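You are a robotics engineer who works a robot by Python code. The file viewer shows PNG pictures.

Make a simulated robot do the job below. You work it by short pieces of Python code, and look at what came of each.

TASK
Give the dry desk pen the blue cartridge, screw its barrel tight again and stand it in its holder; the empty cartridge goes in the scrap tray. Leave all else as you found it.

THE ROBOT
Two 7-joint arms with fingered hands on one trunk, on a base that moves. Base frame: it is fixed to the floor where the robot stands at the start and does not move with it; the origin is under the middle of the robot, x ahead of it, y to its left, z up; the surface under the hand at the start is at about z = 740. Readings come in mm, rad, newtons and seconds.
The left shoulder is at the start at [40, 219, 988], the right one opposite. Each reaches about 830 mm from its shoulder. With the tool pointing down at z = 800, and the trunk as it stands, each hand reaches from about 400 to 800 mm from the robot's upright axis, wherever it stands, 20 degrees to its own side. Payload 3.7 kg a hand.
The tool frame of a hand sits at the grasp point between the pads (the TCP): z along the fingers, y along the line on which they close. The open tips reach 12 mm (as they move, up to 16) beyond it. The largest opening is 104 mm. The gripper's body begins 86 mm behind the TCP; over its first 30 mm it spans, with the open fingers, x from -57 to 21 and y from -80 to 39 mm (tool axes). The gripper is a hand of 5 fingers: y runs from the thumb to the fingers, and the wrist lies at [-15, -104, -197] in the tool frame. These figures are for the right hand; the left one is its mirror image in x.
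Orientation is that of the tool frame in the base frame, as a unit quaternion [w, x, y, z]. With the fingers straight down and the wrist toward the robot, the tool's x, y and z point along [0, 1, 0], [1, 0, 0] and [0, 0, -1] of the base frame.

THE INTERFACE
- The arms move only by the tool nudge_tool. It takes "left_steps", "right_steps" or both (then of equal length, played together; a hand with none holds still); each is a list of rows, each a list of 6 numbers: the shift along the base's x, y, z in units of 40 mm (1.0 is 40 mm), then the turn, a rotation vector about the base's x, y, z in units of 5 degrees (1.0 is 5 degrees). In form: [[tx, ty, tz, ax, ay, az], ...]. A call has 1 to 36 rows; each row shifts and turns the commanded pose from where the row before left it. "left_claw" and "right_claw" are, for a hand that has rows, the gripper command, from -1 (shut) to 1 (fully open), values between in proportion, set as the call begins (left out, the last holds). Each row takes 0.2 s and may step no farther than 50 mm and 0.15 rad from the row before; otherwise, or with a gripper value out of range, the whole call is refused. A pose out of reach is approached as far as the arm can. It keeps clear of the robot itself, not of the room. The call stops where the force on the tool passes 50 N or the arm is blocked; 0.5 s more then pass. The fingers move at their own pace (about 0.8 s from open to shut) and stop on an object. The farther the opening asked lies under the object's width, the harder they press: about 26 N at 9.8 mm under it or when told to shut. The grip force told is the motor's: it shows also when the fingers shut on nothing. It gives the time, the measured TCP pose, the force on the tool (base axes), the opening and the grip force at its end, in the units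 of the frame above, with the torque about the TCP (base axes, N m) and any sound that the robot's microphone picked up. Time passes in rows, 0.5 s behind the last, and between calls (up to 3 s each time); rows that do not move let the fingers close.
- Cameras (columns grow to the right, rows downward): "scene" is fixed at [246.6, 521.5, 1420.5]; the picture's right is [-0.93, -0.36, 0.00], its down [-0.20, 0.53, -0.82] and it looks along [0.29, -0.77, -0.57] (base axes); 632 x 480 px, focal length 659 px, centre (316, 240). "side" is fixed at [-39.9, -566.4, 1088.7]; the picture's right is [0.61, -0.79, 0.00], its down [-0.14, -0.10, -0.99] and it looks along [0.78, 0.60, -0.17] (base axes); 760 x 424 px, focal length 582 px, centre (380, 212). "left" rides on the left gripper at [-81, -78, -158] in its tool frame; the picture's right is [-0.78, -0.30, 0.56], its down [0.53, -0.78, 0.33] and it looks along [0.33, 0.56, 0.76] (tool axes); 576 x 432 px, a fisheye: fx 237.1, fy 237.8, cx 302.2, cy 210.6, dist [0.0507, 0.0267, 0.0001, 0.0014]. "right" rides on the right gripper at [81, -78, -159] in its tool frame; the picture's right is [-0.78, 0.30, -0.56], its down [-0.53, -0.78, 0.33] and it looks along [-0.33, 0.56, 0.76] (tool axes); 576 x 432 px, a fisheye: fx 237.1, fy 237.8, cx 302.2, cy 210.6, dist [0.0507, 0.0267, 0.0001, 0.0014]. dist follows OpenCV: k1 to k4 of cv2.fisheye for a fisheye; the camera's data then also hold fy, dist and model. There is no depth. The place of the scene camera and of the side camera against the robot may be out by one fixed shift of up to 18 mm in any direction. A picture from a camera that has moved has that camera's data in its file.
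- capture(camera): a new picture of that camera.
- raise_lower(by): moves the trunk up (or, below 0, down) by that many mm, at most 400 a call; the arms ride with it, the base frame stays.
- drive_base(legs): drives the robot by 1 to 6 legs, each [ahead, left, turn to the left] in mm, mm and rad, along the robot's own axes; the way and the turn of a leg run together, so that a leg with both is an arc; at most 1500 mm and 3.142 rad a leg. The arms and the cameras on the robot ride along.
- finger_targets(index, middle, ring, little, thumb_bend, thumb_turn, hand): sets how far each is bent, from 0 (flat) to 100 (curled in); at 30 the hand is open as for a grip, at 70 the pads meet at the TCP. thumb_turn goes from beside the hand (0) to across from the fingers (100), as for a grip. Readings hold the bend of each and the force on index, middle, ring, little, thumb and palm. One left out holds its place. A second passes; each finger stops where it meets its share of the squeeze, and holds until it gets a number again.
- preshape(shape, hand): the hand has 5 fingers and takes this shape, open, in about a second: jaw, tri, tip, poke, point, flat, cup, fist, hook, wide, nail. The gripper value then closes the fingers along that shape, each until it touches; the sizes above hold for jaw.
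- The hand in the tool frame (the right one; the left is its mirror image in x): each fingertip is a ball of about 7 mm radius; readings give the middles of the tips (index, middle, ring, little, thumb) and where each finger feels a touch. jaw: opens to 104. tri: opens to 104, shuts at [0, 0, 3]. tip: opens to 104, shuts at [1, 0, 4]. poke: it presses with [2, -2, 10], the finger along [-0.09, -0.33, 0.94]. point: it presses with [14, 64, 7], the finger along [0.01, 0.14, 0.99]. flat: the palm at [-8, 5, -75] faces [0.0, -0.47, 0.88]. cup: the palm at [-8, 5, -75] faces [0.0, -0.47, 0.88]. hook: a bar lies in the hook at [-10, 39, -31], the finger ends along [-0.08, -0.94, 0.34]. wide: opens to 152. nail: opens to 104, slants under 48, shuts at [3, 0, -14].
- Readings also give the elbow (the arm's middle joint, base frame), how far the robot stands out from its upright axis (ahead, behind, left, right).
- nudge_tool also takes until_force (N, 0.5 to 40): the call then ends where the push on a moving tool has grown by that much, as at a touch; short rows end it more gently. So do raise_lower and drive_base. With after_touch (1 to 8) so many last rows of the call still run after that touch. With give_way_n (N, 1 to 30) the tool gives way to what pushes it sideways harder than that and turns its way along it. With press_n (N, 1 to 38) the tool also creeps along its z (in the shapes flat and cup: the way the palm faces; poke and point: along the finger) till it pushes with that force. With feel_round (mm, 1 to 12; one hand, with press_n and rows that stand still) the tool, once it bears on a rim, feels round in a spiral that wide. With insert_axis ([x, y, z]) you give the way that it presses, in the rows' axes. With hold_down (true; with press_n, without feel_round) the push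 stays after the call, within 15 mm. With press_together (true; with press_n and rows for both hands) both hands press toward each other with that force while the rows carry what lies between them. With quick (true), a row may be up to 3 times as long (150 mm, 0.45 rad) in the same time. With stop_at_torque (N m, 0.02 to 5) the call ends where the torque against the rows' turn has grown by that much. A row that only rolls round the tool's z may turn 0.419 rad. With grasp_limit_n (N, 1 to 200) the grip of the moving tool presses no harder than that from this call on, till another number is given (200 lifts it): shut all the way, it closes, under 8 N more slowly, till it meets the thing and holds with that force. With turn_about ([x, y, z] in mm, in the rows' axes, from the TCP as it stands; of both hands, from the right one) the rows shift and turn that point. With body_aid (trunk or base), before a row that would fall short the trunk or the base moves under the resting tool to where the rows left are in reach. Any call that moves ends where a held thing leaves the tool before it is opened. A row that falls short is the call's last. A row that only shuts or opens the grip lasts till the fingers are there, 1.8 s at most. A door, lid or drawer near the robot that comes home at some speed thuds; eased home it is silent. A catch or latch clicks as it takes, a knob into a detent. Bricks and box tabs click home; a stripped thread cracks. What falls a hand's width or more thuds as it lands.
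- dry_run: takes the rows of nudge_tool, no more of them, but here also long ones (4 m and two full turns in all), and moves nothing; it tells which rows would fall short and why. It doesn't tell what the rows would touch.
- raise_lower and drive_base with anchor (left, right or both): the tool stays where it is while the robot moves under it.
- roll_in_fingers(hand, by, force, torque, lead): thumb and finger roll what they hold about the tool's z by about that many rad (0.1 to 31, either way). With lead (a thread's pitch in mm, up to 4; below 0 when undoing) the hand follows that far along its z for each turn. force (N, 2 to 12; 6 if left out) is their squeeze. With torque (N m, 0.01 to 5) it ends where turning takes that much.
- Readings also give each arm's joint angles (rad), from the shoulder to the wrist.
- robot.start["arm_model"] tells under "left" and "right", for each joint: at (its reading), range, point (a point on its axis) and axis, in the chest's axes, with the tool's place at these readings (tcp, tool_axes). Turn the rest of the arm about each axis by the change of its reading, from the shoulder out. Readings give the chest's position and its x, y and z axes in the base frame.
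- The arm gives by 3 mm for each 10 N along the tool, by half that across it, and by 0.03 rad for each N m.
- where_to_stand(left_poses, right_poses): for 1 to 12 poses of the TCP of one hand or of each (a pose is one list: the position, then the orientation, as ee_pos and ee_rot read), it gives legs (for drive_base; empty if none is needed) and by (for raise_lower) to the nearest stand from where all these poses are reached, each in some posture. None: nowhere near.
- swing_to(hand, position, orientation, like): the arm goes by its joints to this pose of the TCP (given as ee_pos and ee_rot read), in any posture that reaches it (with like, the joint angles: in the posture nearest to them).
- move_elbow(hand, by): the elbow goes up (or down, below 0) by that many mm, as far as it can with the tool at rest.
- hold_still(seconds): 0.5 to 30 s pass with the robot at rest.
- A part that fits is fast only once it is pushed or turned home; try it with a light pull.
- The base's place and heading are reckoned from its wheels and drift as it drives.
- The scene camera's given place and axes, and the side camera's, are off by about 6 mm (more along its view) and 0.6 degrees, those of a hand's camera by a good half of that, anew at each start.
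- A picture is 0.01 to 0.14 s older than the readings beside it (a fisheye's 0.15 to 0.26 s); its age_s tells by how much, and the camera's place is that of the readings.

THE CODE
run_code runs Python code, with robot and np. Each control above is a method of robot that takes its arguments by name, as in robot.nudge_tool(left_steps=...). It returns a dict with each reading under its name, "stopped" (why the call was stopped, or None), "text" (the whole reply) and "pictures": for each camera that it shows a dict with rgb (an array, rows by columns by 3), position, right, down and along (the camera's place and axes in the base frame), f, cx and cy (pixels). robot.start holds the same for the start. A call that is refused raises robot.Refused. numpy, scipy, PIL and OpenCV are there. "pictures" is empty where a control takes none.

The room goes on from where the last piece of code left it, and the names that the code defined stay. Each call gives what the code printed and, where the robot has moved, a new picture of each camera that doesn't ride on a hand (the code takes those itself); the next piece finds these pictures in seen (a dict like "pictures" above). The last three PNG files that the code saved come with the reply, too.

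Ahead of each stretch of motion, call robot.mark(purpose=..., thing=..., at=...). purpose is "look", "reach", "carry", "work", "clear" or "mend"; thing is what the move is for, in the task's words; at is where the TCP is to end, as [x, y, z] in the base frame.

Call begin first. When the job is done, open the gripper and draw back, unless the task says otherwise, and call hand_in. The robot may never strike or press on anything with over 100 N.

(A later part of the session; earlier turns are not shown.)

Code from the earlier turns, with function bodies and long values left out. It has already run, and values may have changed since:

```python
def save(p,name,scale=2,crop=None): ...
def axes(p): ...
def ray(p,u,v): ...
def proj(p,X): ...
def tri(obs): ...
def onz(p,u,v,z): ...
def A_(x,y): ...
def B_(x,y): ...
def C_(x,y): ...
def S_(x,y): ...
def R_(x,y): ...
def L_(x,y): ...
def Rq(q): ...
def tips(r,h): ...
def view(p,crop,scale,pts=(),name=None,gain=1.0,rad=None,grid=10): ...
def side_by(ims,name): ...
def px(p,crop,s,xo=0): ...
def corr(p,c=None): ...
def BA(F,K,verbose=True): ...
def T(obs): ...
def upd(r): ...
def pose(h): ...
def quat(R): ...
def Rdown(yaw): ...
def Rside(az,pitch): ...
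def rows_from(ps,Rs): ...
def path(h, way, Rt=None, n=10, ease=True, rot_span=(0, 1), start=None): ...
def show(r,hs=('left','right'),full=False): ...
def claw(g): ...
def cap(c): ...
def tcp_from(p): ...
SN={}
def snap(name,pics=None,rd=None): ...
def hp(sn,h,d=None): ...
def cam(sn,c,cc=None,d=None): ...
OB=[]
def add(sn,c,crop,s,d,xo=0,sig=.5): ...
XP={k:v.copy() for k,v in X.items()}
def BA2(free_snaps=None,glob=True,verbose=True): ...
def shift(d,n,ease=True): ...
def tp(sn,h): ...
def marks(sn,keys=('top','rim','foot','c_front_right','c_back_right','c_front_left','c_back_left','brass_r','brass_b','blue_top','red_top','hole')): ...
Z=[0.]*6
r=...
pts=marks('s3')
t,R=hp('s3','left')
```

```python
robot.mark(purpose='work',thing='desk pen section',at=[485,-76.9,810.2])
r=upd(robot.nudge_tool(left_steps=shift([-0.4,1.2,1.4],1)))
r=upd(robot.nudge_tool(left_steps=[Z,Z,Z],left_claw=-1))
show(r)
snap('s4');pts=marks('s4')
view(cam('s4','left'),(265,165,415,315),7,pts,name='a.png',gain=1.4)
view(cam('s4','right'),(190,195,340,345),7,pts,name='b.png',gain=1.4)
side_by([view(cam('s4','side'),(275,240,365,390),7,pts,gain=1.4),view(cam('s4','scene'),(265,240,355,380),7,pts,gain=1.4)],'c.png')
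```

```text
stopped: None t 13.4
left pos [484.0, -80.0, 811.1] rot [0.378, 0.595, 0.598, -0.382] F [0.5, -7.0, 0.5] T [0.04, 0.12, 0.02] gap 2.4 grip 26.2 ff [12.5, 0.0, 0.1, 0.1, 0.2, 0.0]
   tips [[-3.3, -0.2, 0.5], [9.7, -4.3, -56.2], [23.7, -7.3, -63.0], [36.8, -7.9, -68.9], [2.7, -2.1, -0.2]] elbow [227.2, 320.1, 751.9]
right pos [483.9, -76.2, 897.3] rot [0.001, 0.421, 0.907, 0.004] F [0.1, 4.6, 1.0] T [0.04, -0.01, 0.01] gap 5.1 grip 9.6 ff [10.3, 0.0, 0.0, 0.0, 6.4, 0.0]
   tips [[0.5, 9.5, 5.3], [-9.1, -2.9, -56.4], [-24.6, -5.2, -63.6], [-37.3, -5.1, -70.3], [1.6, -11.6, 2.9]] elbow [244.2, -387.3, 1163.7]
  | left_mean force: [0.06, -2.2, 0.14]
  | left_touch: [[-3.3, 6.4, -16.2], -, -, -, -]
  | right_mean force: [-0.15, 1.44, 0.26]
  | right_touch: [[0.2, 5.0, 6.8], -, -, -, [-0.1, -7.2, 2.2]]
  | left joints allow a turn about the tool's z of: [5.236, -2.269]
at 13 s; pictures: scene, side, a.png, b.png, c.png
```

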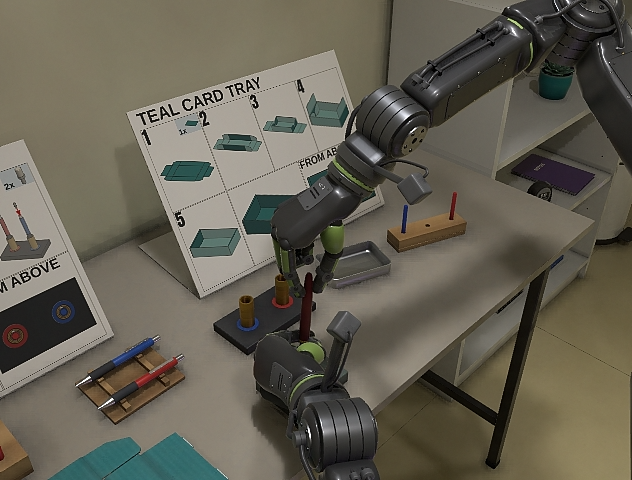

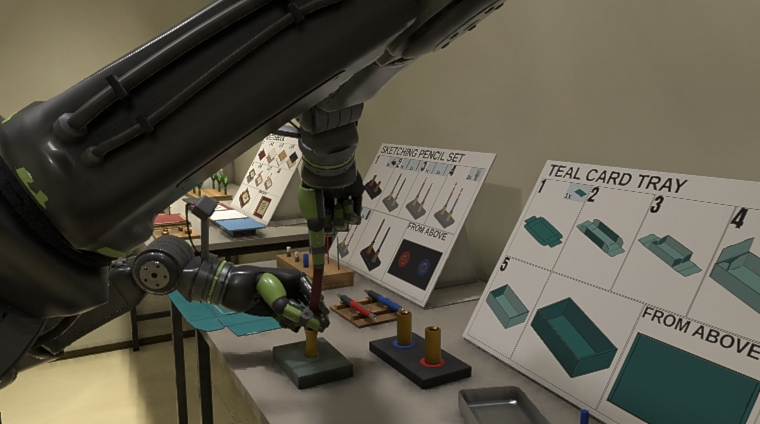

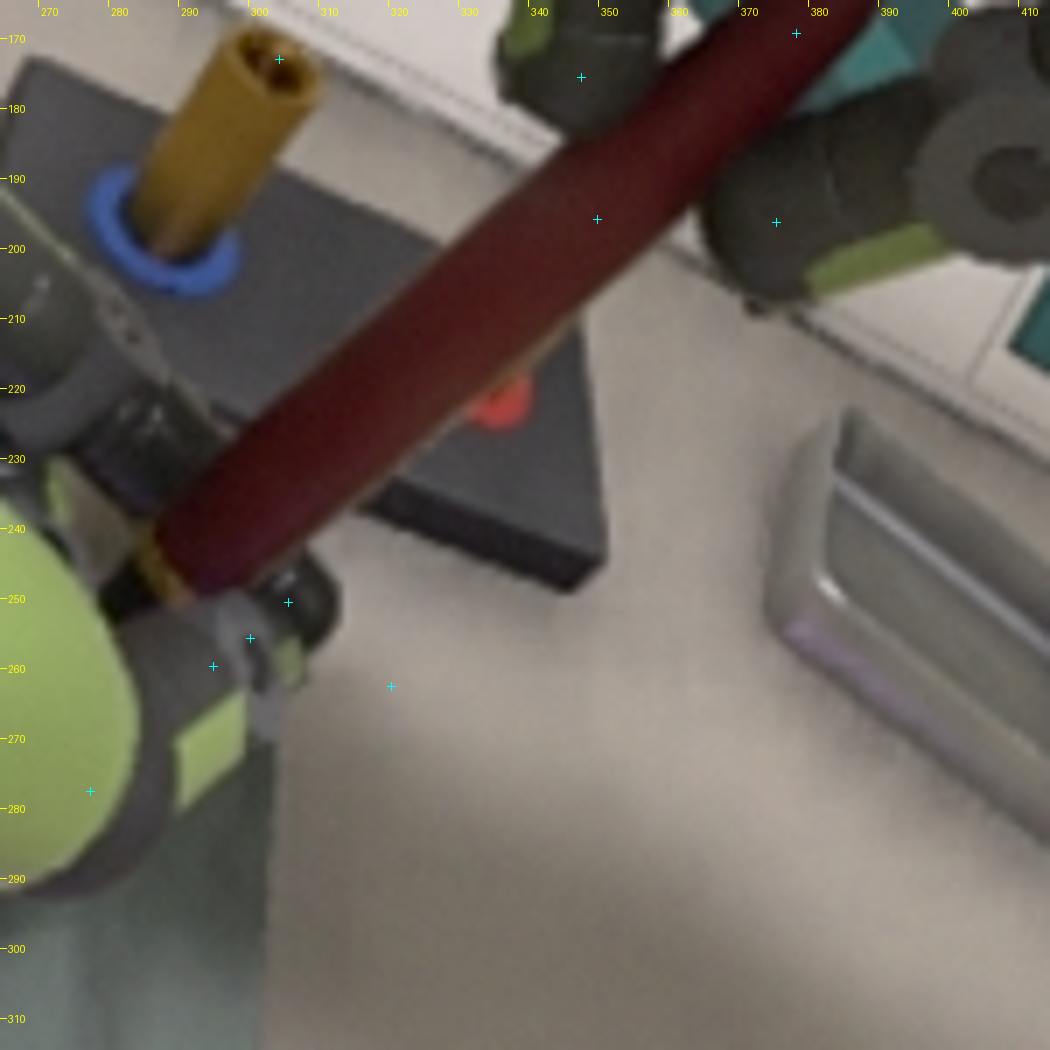

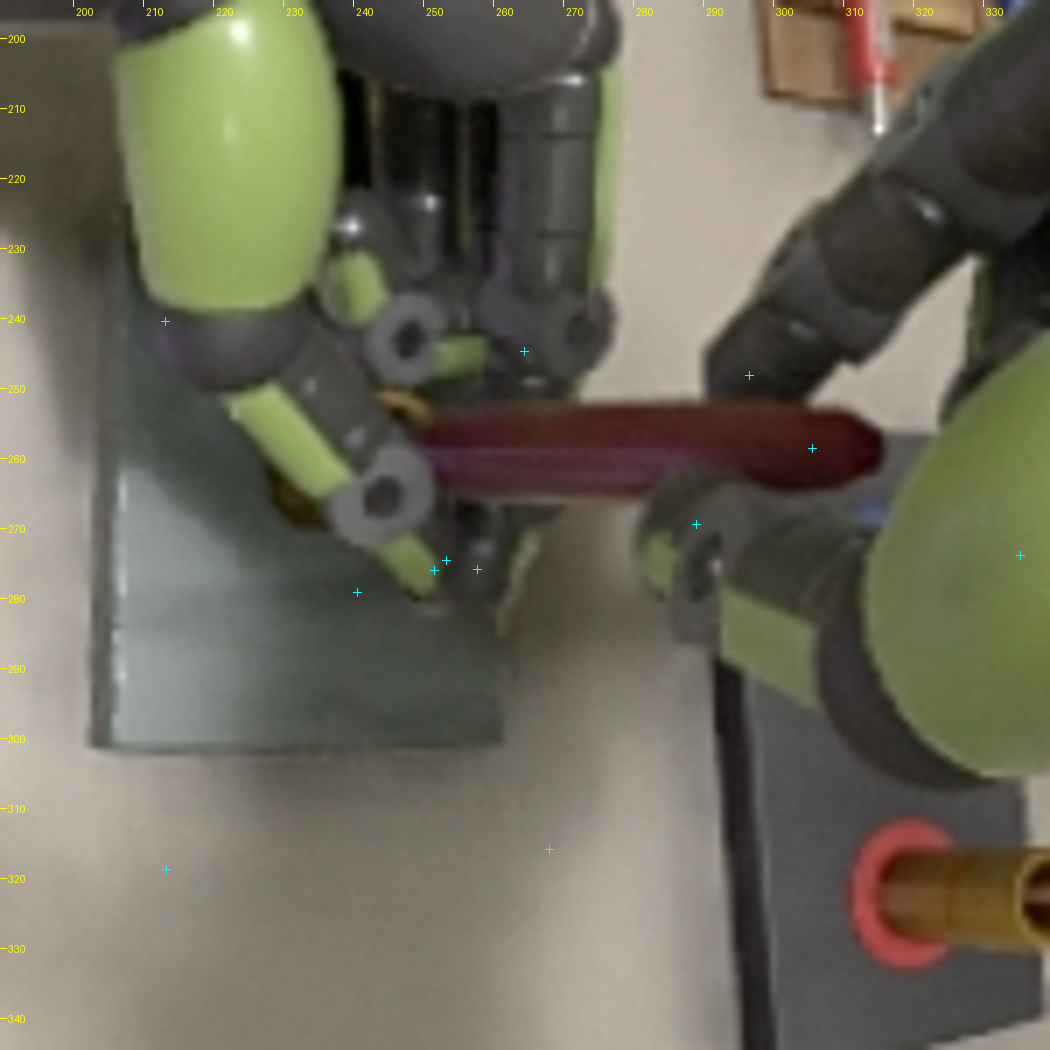

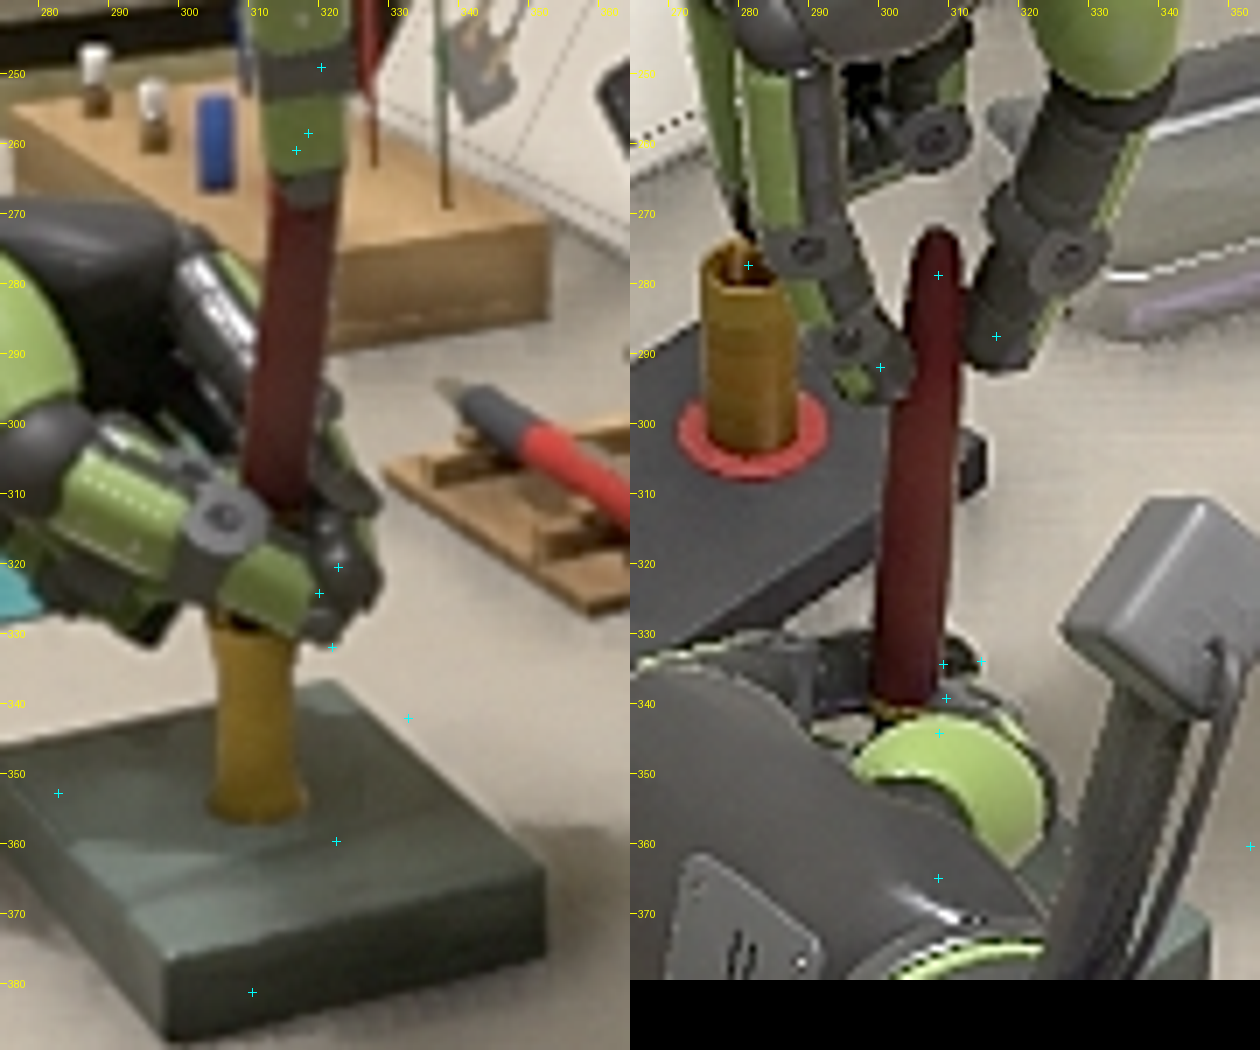

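```python
s=SN['s4']
side_by([view(cam('s4','side'),(265,300,365,400),8,pts,gain=1.4),view(cam('s4','scene'),(265,320,365,420),6,pts,gain=1.4)],'a.png')
view(cam('s4','left'),(150,150,450,400),4,pts,name='b.png',gain=1.4)
```

```text
at 13 s; pictures: a.png, b.png
```

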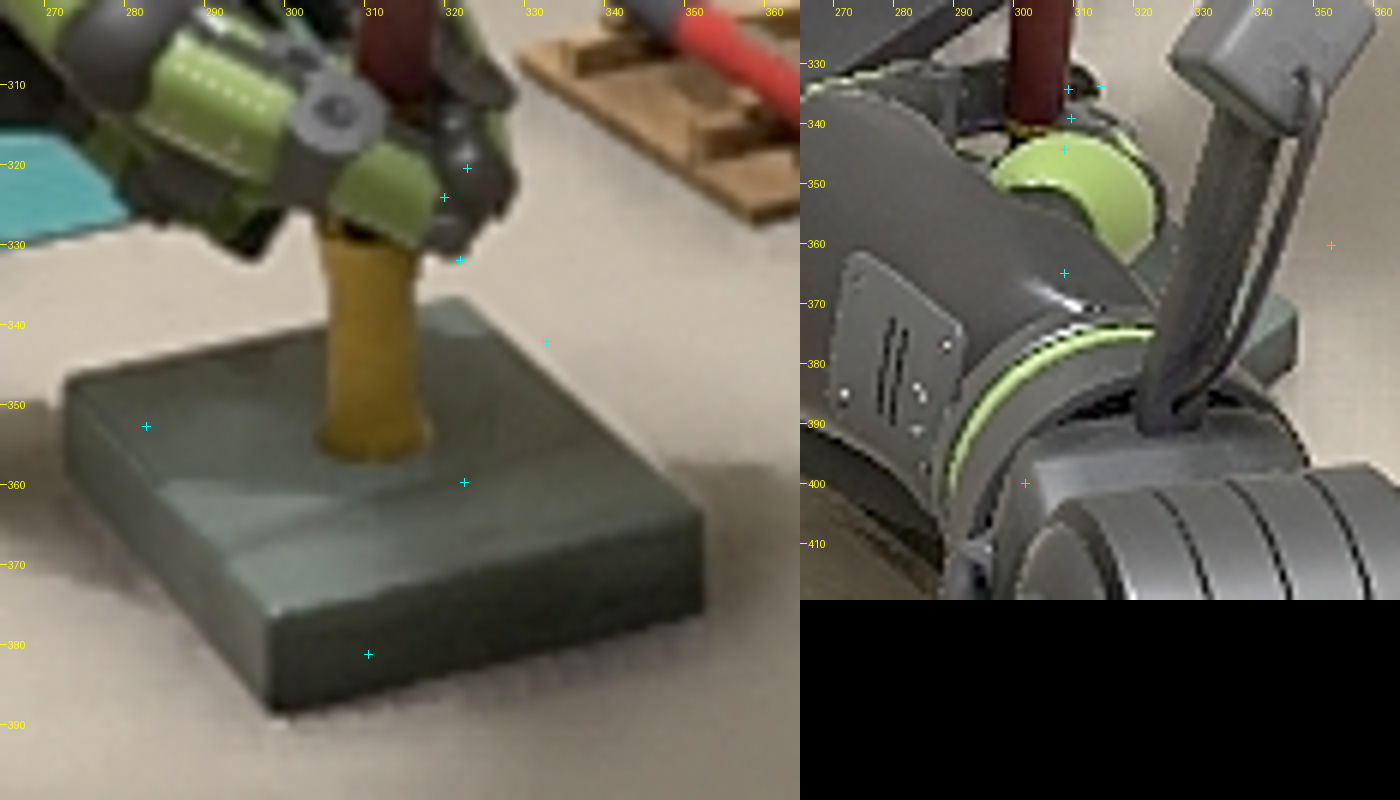

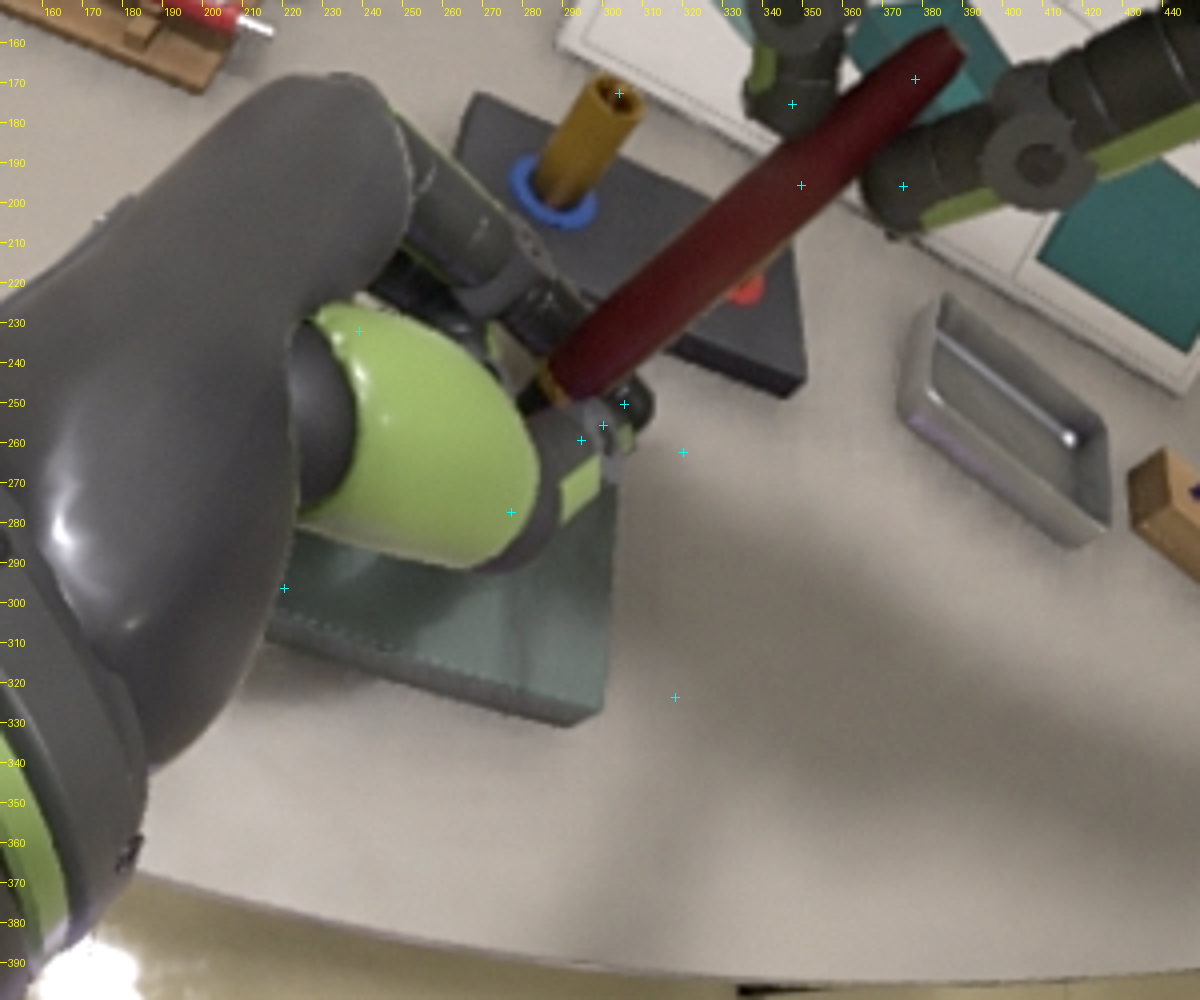

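```python
add('s4','left',(265,165),7,{'brass_b':(274,64),'ring_b':(163,231),'bk_bl':(29,57),'bk_fr':(607,553),'Ri':(578,62),'Rt':(793,226),'ring4':(172,566)})
add('s4','left',(150,150),4,{'cfr4':(604,707),'teal_c':(1038,258)})
add('s4','right',(190,195),7,{'ring_r':(908,893),'Ri':(757,368),'Rt':(696,541),'top4':(855,450),'cfr4':(118,748),'cbr4':(503,744)})
add('s4','side',(265,300),8,{'cfr4':(272,614),'cbr4':(703,514),'cfl4':(65,378),'cbl4':(457,298),'foot4':(373,437)})
add('s4','side',(275,240),7,{'Rt':(305,160)})
add('s4','scene',(265,240),7,{'Ri':(875,368),'Rt':(1000,333),'top4':(937,242),'ring4':(906,702)},xo=630)
OB[:]=[o for o in OB if o[2] not in('cfl4','cbl4','foot4')]
BA2(['s4'],glob=False)
for k in ['cfr4','cbr4','ring4','top4']: print(k,XP[k].round(1))
print(XP['c_front_right'],XP['c_back_right'])
sd=cam('s4','side');f=px(sd,(265,300),8)
for n,q in {'cfr':(272,614),'cbr':(703,514),'cfl':(65,378),'cbl':(457,298),'foot':(373,437)}.items(): print(n,onz(*f(*q),759.8))
print(XP['c_front_left'],XP['c_back_left'])
```

```text
s4 left [483.7 -79.9 811.1] d [-0.3  0.1  0. ] [ 0.05 -0.19 -0.05]
s4 right [484.2 -77.4 897. ] d [ 0.3 -1.2 -0.3] [-0.05 -0.05 -0.  ]
rms 0.73 big [(('s4', 'left', 'Ri'), [0.9, 2.0]), (('s4', 'left', 'Rt'), [-2.0, -1.1]), (('s4', 'right', 'Ri'), [-1.1, 1.0]), (('s4', 'right', 'Rt'), [0.1, -2.4])]
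cfr4 [432.3 -88.8 759.7]
cbr4 [ 498.3 -118.5  760.1]
ring4 [482.8 -60.4 823.7]
top4 [485.3 -82.5 912.1]
[ 430.91160258 -109.72371056  759.63179134] [ 497.72107771 -139.60053479  759.95752887]
cfr [431.4 -88.9 759.8]
cbr [ 498.6 -118.   759.8]
cfl [474.5   4.1 759.8]
cbl [541.7 -24.5 759.8]
foot [488.5 -55.1 759.8]
[469.94249984 -20.64373403 759.0633699 ] [537.36624975 -49.94389248 759.31636027]
at 13 s; pictures: none, as the robot has not moved
```

```python
robot.mark(purpose='mend',thing='desk pen',at=[485.3,-57.3,894])
r=upd(robot.nudge_tool(left_steps=[Z,Z]+shift([1,23.5,0],6),right_steps=[Z,Z]+shift([1.1,21.5,-3],6),left_claw=claw(24)))
show(r)
def look(sn,lc=(265,165,415,315),rc=(190,195,340,345),sc=(265,235,355,385),scn=(260,250,350,390),keys=('brass_r','brass_b')):
    pts=marks(sn,keys)
    view(cam(sn,'left'),lc,1050/(lc[3]-lc[1]),pts,name='a.png',gain=1.4)
    view(cam(sn,'right'),rc,1050/(rc[3]-rc[1]),pts,name='b.png',gain=1.4)
    side_by([view(cam(sn,'side'),sc,7,pts,gain=1.4),view(cam(sn,'scene'),scn,7,pts,gain=1.4)],'c.png')
snap('s5');look('s5')
```

```text
stopped: None t 17.1
left pos [485.4, -52.1, 810.4] rot [0.378, 0.596, 0.597, -0.381] F [-0.5, -0.3, 0.6] T [-0.01, -0.01, 0.0] gap 27.0 grip 0.1 ff [0.1, 0.1, 0.0, 0.1, 0.0, 0.0]
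   tips [[-1.2, 18.2, 4.3], [7.5, -4.0, -46.7], [24.6, -7.4, -56.4], [37.2, -8.0, -62.3], [-1.0, -20.6, 2.8]] elbow [215.2, 345.2, 754.7]
right pos [484.7, -57.3, 892.2] rot [0.001, 0.421, 0.907, -0.001] F [-0.2, -0.2, -0.1] T [0.0, -0.02, 0.02] gap 6.0 grip 4.9 ff [4.7, 0.1, 0.0, 0.0, 4.6, 0.0]
   tips [[0.5, 9.5, 5.3], [-9.1, -2.9, -56.4], [-24.6, -5.2, -63.6], [-35.8, -6.2, -69.6], [-0.1, -12.0, 3.0]] elbow [259.6, -377.2, 1155.1]
  | right_touch: [[0.3, 4.7, 4.2], -, -, -, [-0.7, -6.9, 2.6]]
  | left joints allow a turn about the tool's z of: [0.524, -2.269]
  | right joints allow a turn about the tool's z of: [0.349, -0.698]
at 17 s; pictures: scene, side, a.png, b.png, c.png
```

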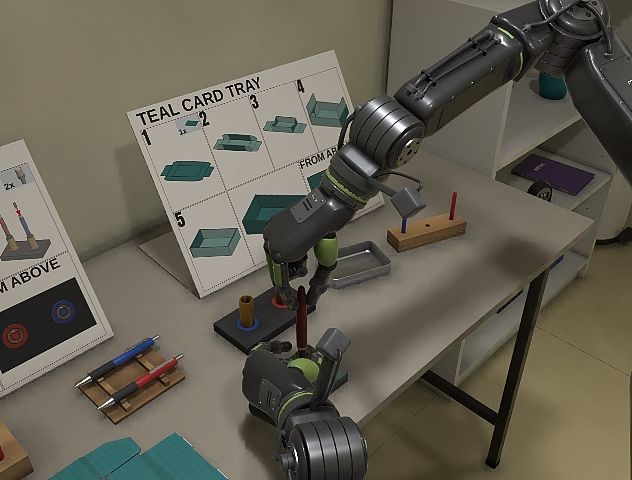

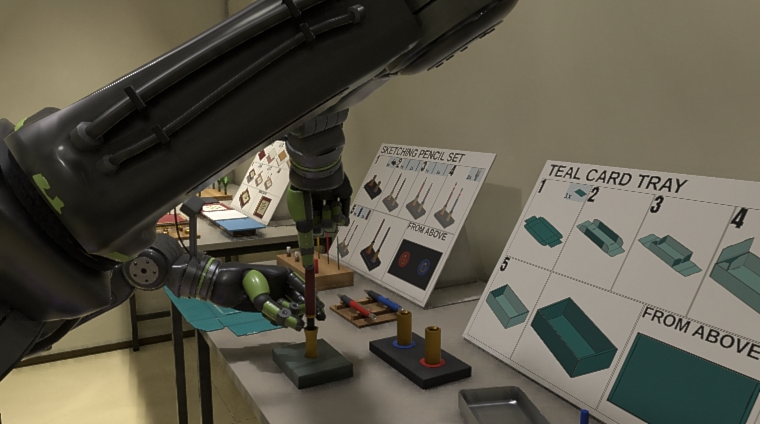

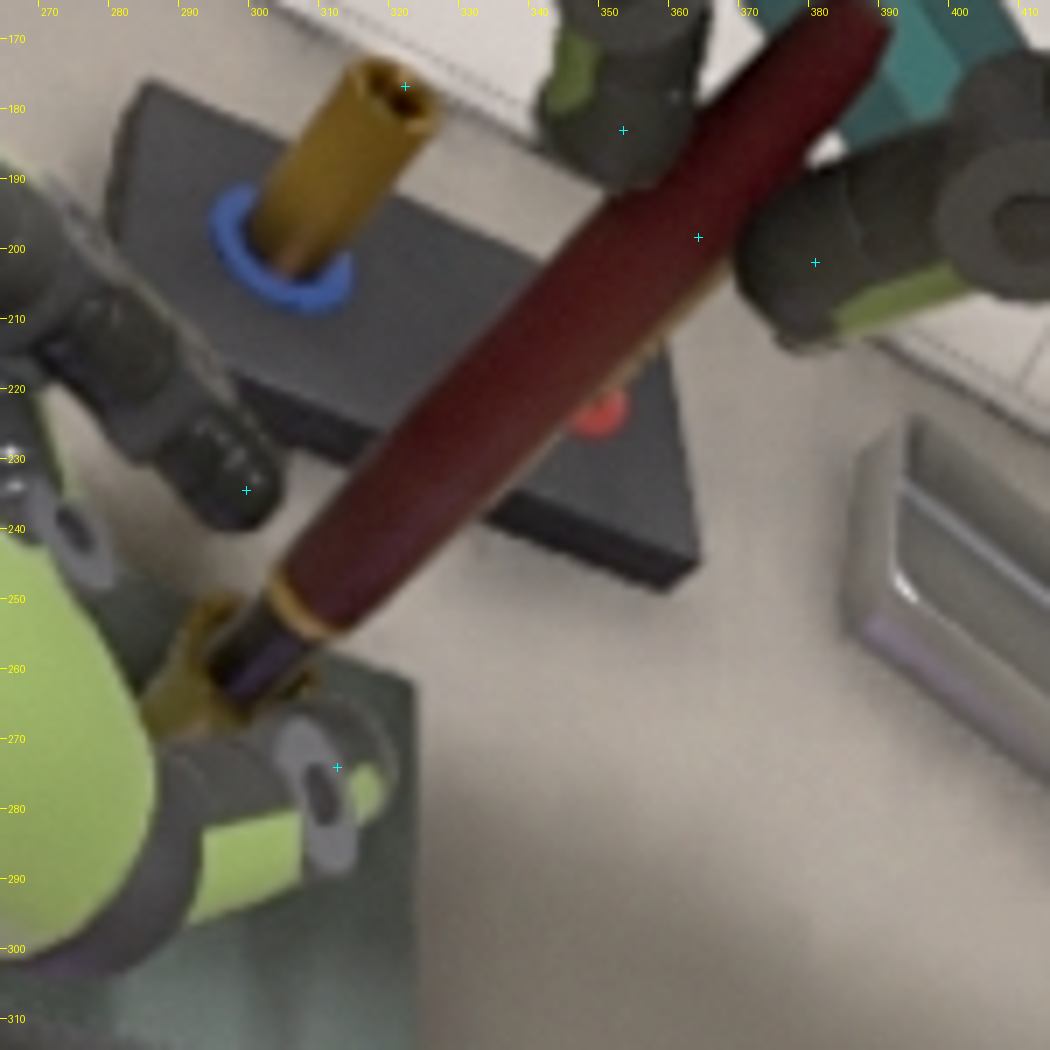

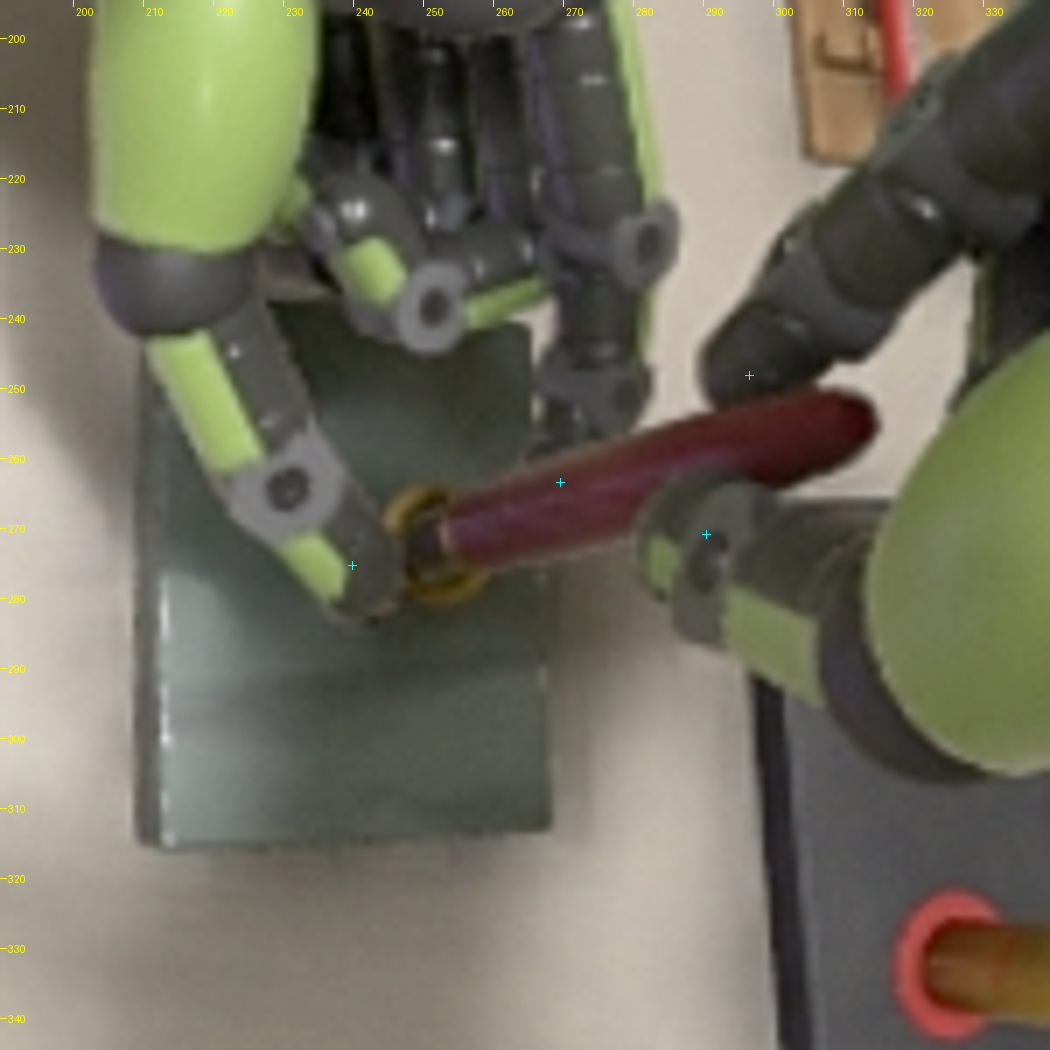

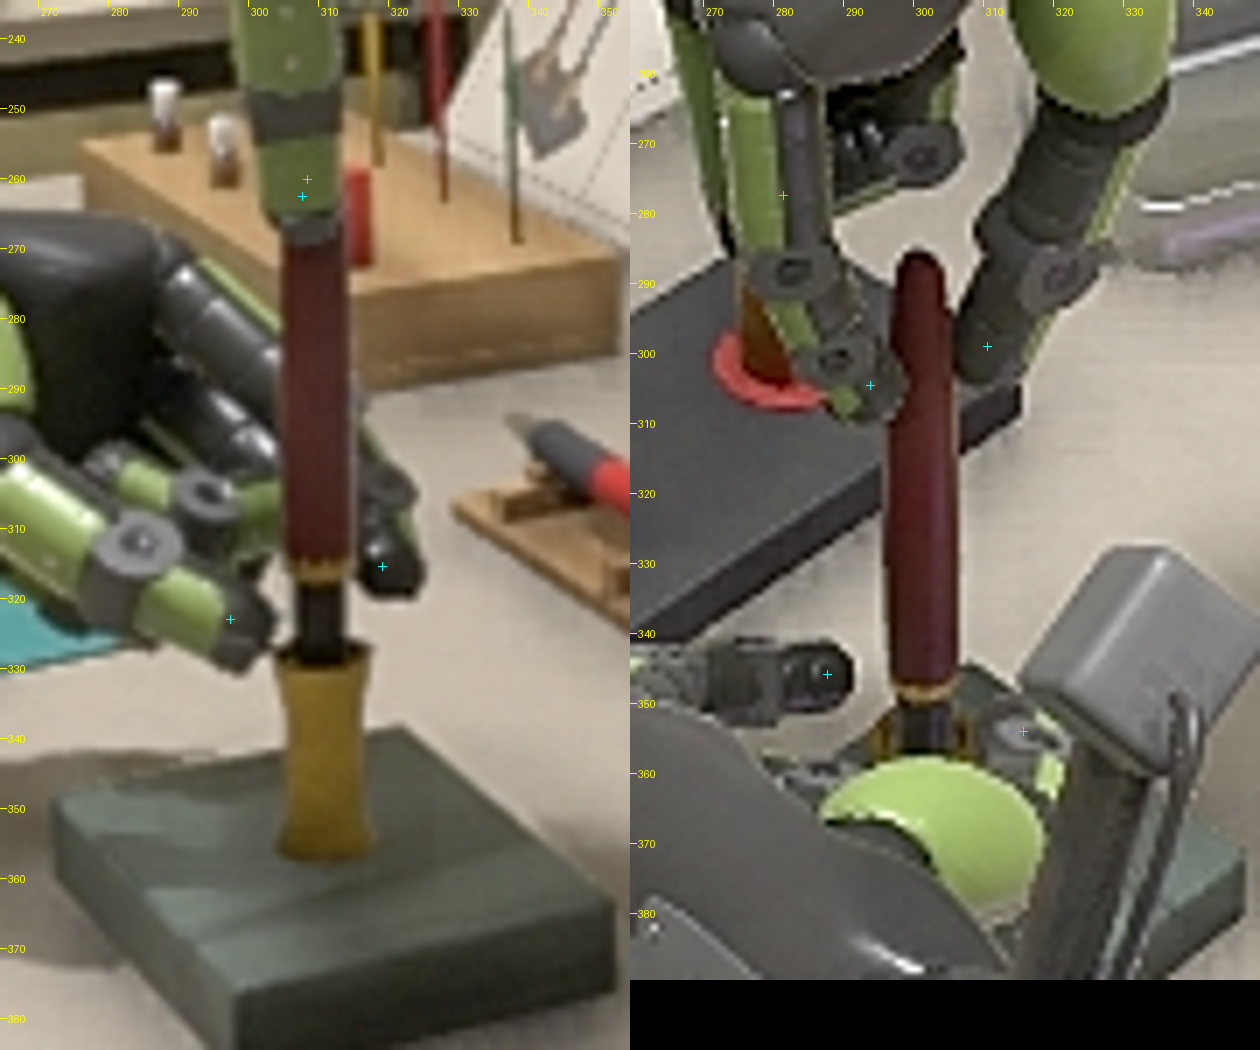

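```python
add('s5','left',(265,165),7,{'brass_b':(391,92),'ring_b':(282,248),'bk_bl':(152,80),'bk_fr':(699,562),'Ri':(620,115),'Rt':(812,262),'Li':(235,487),'ring5':(312,601),'cbr':(417,683)})
add('s5','right',(190,195),7,{'ring_r':(954,965),'Ri':(755,368),'Rt':(696,545),'top5':(848,423),'cfr':(166,849),'cbr':(551,829),'cbl':(529,325),'rim5':(441,544),'Lt':(352,567)})
add('s5','side',(265,235),7,{'Rt':(302,198),'Li':(392,562),'Lt':(232,626),'ring5':(321,569),'rim5':(323,655),'foot5':(326,842),'cfr':(238,997),'cbr':(616,905),'cfl':(52,802),'cbl':(403,727)})
add('s5','scene',(260,250),7,{'Ri':(867,388),'Rt':(990,347),'Li':(820,677),'top5':(918,266),'ring5':(923,686),'rim5':(923,731),'cbr':(971,664),'cfr':(1244,853)},xo=630)
OB[:]=[o for o in OB if o[2] not in('foot5','cfl')]
BA2(['s5'],glob=False)
for k in ['top5','ring5','rim5','cfr','cbr','cbl']: print(k,XP[k].round(1))
print('left tips',tp('s5','left')[[0,4]].round(1),tp('s5','left')[[0,4]].mean(0))
t,R=hp('s5','left');print('ring, rim in left tool',R.inv().apply(XP['ring5']-t).round(1),R.inv().apply(XP['rim5']-t).round(1))
```

```text
s5 left [485.6 -52.7 810.3] d [ 0.2 -0.6 -0.1] [-0.04 -0.13 -0.06]
s5 right [485.  -57.4 892.3] d [ 0.3 -0.1  0.1] [-0.07 -0.06 -0.04]
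rms 0.6 big [(('s5', 'left', 'brass_b'), [1.7, -0.6]), (('s5', 'left', 'Ri'), [-0.0, 1.7]), (('s5', 'left', 'Li'), [1.7, 0.5]), (('s5', 'right', 'Ri'), [-0.8, 1.0]), (('s5', 'right', 'Rt'), [1.5, -1.5]), (('s5', 'scene', 'Li'), [1.1, -0.7])]
top5 [486.1 -59.3 908.4]
ring5 [485.3 -57.4 813.8]
rim5 [485.4 -58.6 798.4]
cfr [432.2 -88.5 758.7]
cbr [ 499.3 -117.7  759.3]
cbl [538.6 -28.2 759.3]
left tips [[503.8 -57.1 809.6]
 [465.  -55.6 810.1]] [484.41647472 -56.33472072 809.8402763 ]
ring, rim in left tool [-5.1 -0.4  2.9] [ 8.3 -0.2 10.4]
at 17 s; pictures: none, as the robot has not moved
```

```python
robot.mark(purpose='work',thing='desk pen section',at=[486,-53.2,808])
r=upd(robot.nudge_tool(left_steps=shift([0.5,-0.5,-2.2],2),right_steps=shift([0,0,2.5],2),left_claw=claw(17)))
r=upd(robot.nudge_tool(left_steps=[Z,Z,Z],left_claw=claw(6),grasp_limit_n=14))
show(r)
snap('s6');look('s6')
```

```text
stopped: None t 19.4
left pos [485.4, -51.8, 807.6] rot [0.378, 0.596, 0.597, -0.381] F [-2.1, 3.3, 0.1] T [-0.01, -0.02, -0.04] gap 10.0 grip 10.8 ff [6.2, 0.1, 0.1, 0.1, 7.7, 0.1]
   tips [[-1.9, 8.6, 2.9], [9.3, -2.6, -57.2], [25.2, -5.7, -64.9], [35.7, -6.0, -68.5], [0.7, -8.6, 1.9]] elbow [217.8, 343.3, 757.7]
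right pos [484.9, -57.1, 895.7] rot [0.0, 0.421, 0.907, 0.0] F [-0.3, -1.1, 0.7] T [-0.02, 0.02, -0.02] gap 6.3 grip 4.9 ff [4.5, 0.0, 0.0, 0.1, 4.7, 0.0]
   tips [[0.5, 9.5, 5.3], [-9.1, -2.9, -56.4], [-24.6, -5.2, -63.6], [-35.8, -6.2, -69.6], [0.4, -12.2, 3.0]] elbow [259.4, -377.6, 1155.4]
  | left_mean force: [-1.54, 1.45, 0.09]
  | left_touch: [[-3.8, 4.2, 4.6], -, -, -, [-2.1, -4.9, 4.6]]
  | right_mean force: [0.22, -0.31, -0.16]
  | right_touch: [[-0.2, 5.2, 4.9], -, -, -, [-0.7, -6.4, 3.0]]
  | left joints allow a turn about the tool's z of: [0.524, -2.269]
at 19 s; pictures: scene, side, a.png, b.png, c.png
```

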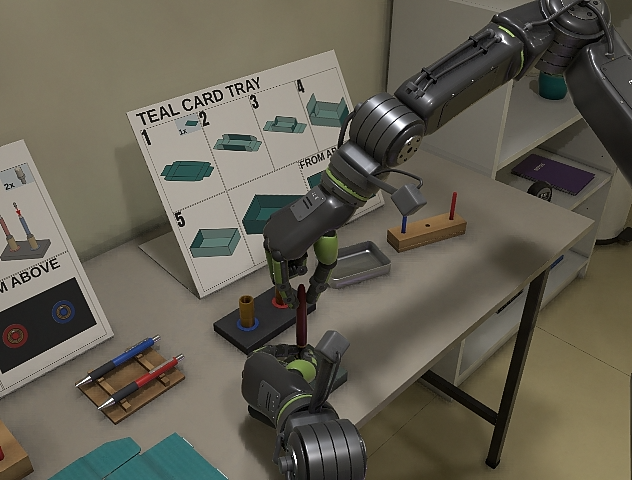

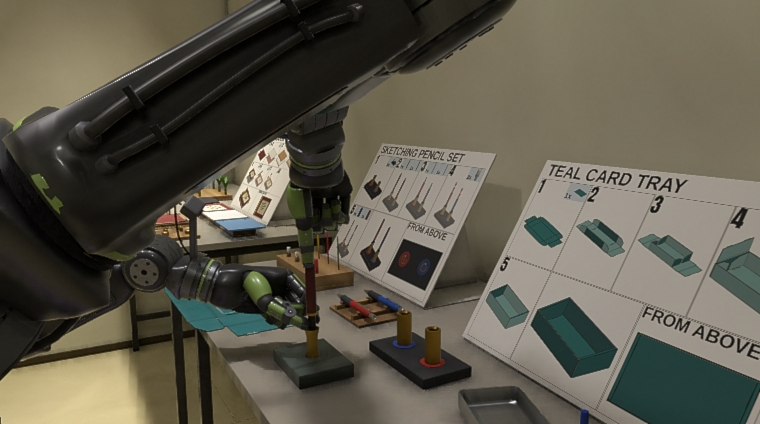

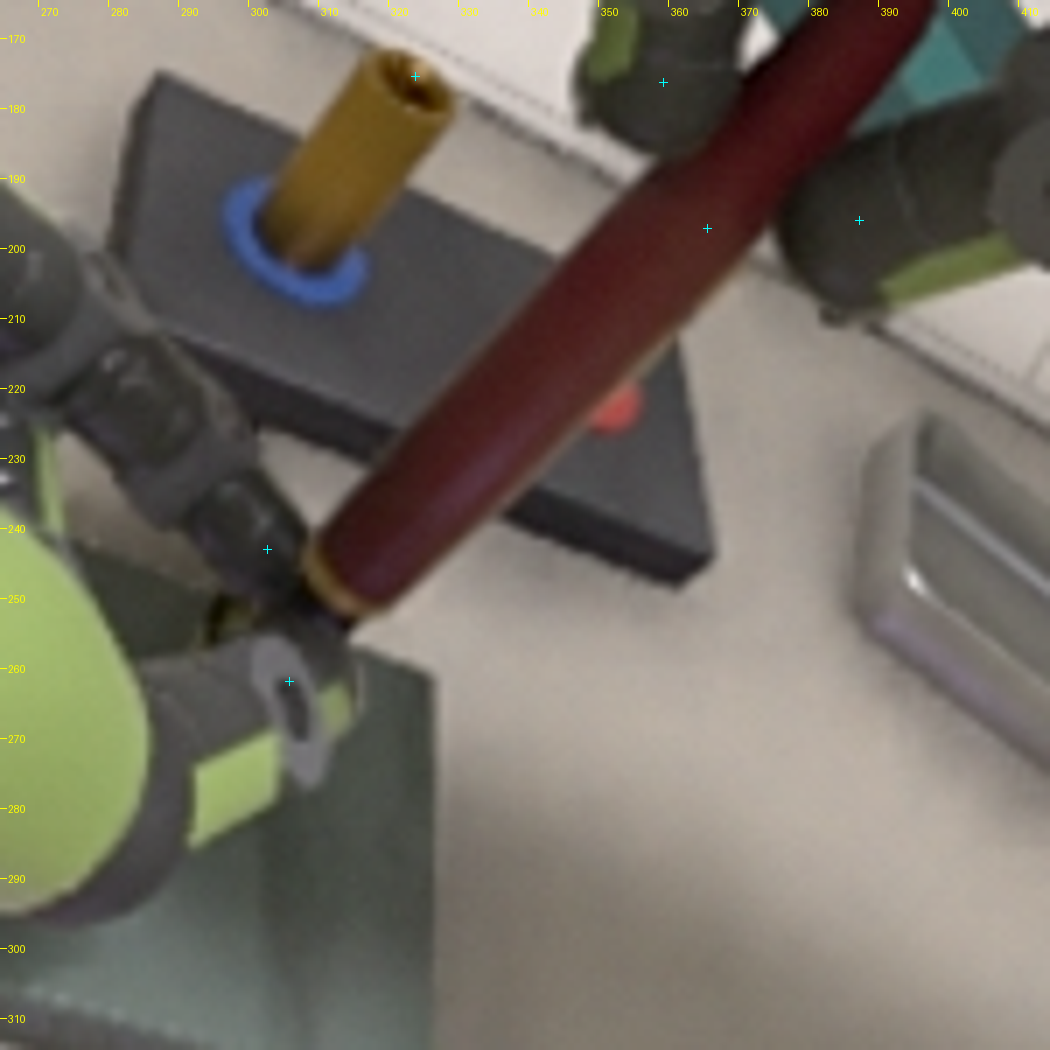

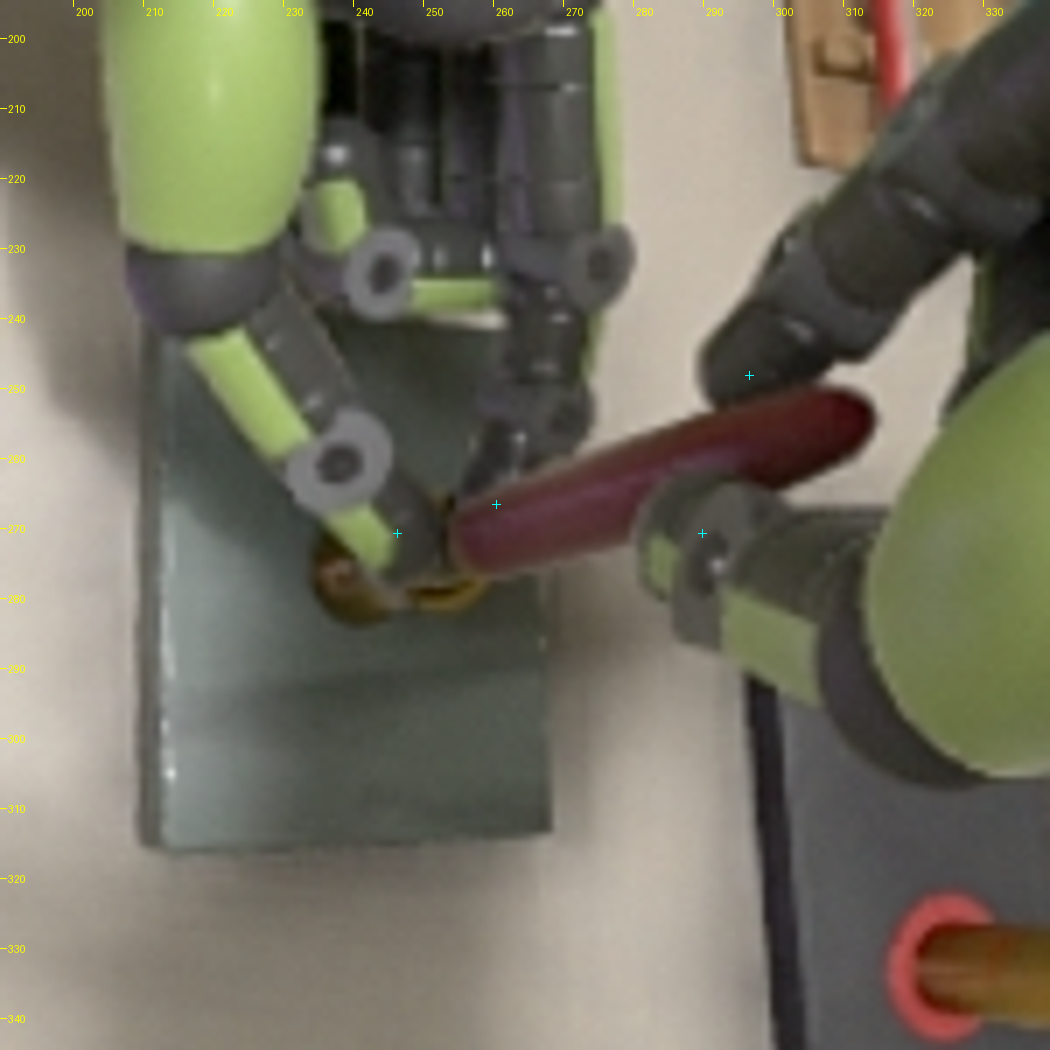

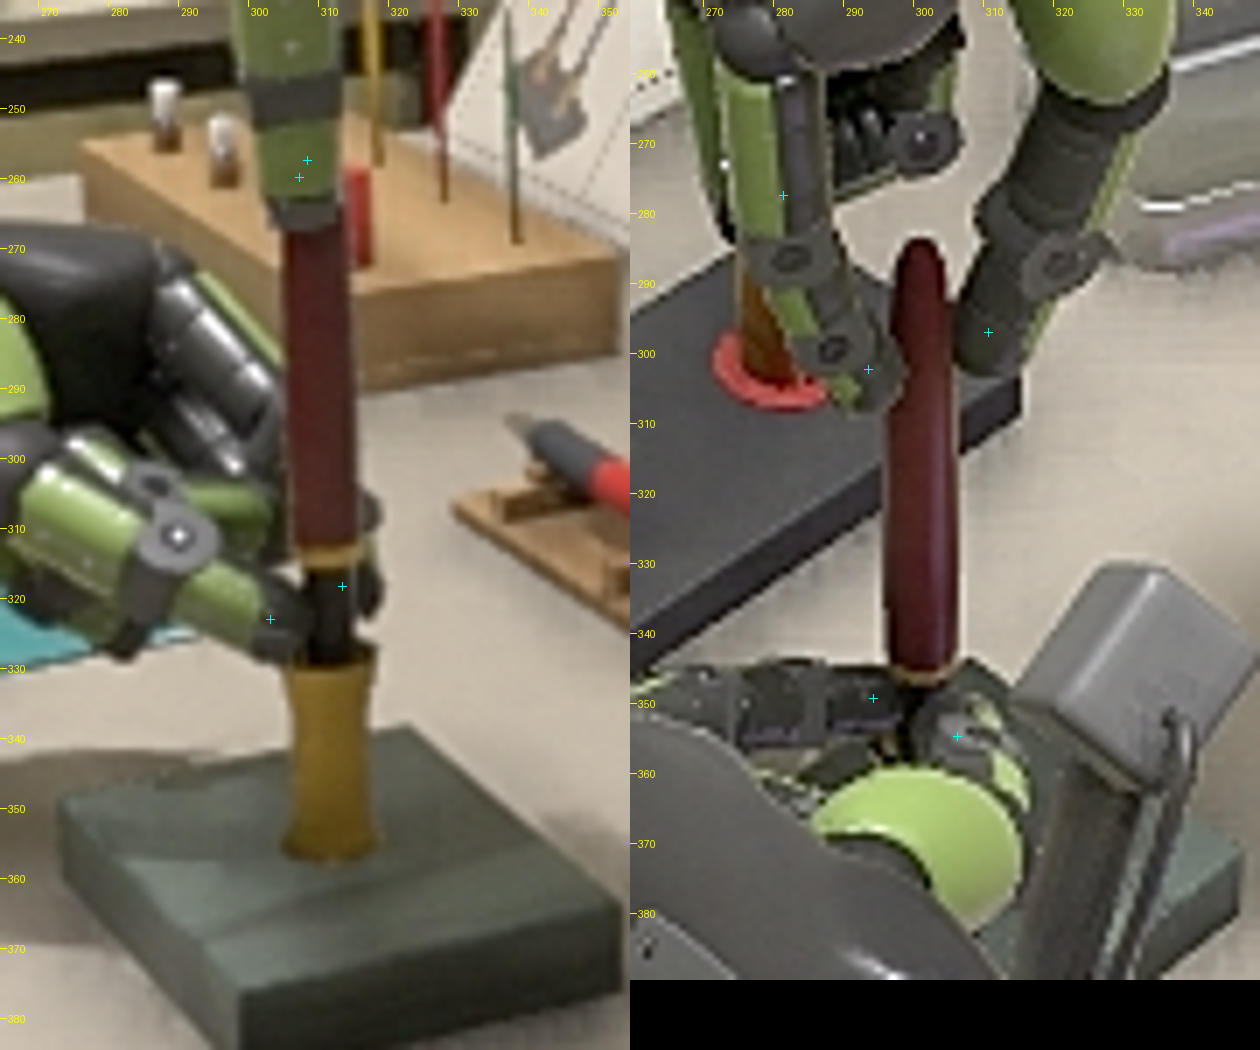

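```python
r=upd(robot.hold_still(seconds=0.5))
show(r);print(r['left_bend'],r['right_bend'])
snap('s7');look('s7')
```

```text
stopped: None t 19.9
left pos [485.5, -51.8, 807.8] rot [0.379, 0.596, 0.597, -0.381] F [-1.2, 2.8, -0.1] T [-0.01, -0.01, 0.02] gap 9.7 grip 10.3 ff [6.8, 0.0, 0.0, 0.0, 7.8, 0.1]
   tips [[-1.9, 8.6, 2.9], [7.7, -2.3, -58.4], [25.6, -5.8, -64.9], [37.2, -5.5, -70.2], [0.7, -8.6, 1.9]] elbow [217.8, 343.3, 757.7]
right pos [484.6, -57.1, 895.7] rot [0.001, 0.421, 0.907, -0.001] F [0.8, -1.1, -0.3] T [-0.03, -0.02, 0.02] gap 6.3 grip 4.2 ff [4.6, 0.1, 0.0, 0.0, 4.6, 0.0]
   tips [[0.5, 9.5, 5.3], [-9.1, -2.9, -56.4], [-24.6, -5.2, -63.6], [-35.8, -6.2, -69.6], [0.4, -12.2, 3.0]] elbow [260.7, -380.6, 1155.7]
  | left_mean force: [-1.28, 2.43, -0.11]
  | left_touch: [[-3.8, 3.3, 4.2], -, -, -, [-1.5, -4.9, 4.0]]
  | right_mean force: [0.32, -0.35, -0.32]
  | right_touch: [[-0.1, 4.5, 4.2], -, -, -, [-1.2, -7.7, 3.0]]
[70.0, 100.0, 100.0, 100.0, 67.0, 100.0] [66.0, 99.0, 100.0, 100.0, 66.0, 100.0]
at 20 s; pictures: scene, side, a.png, b.png, c.png
```

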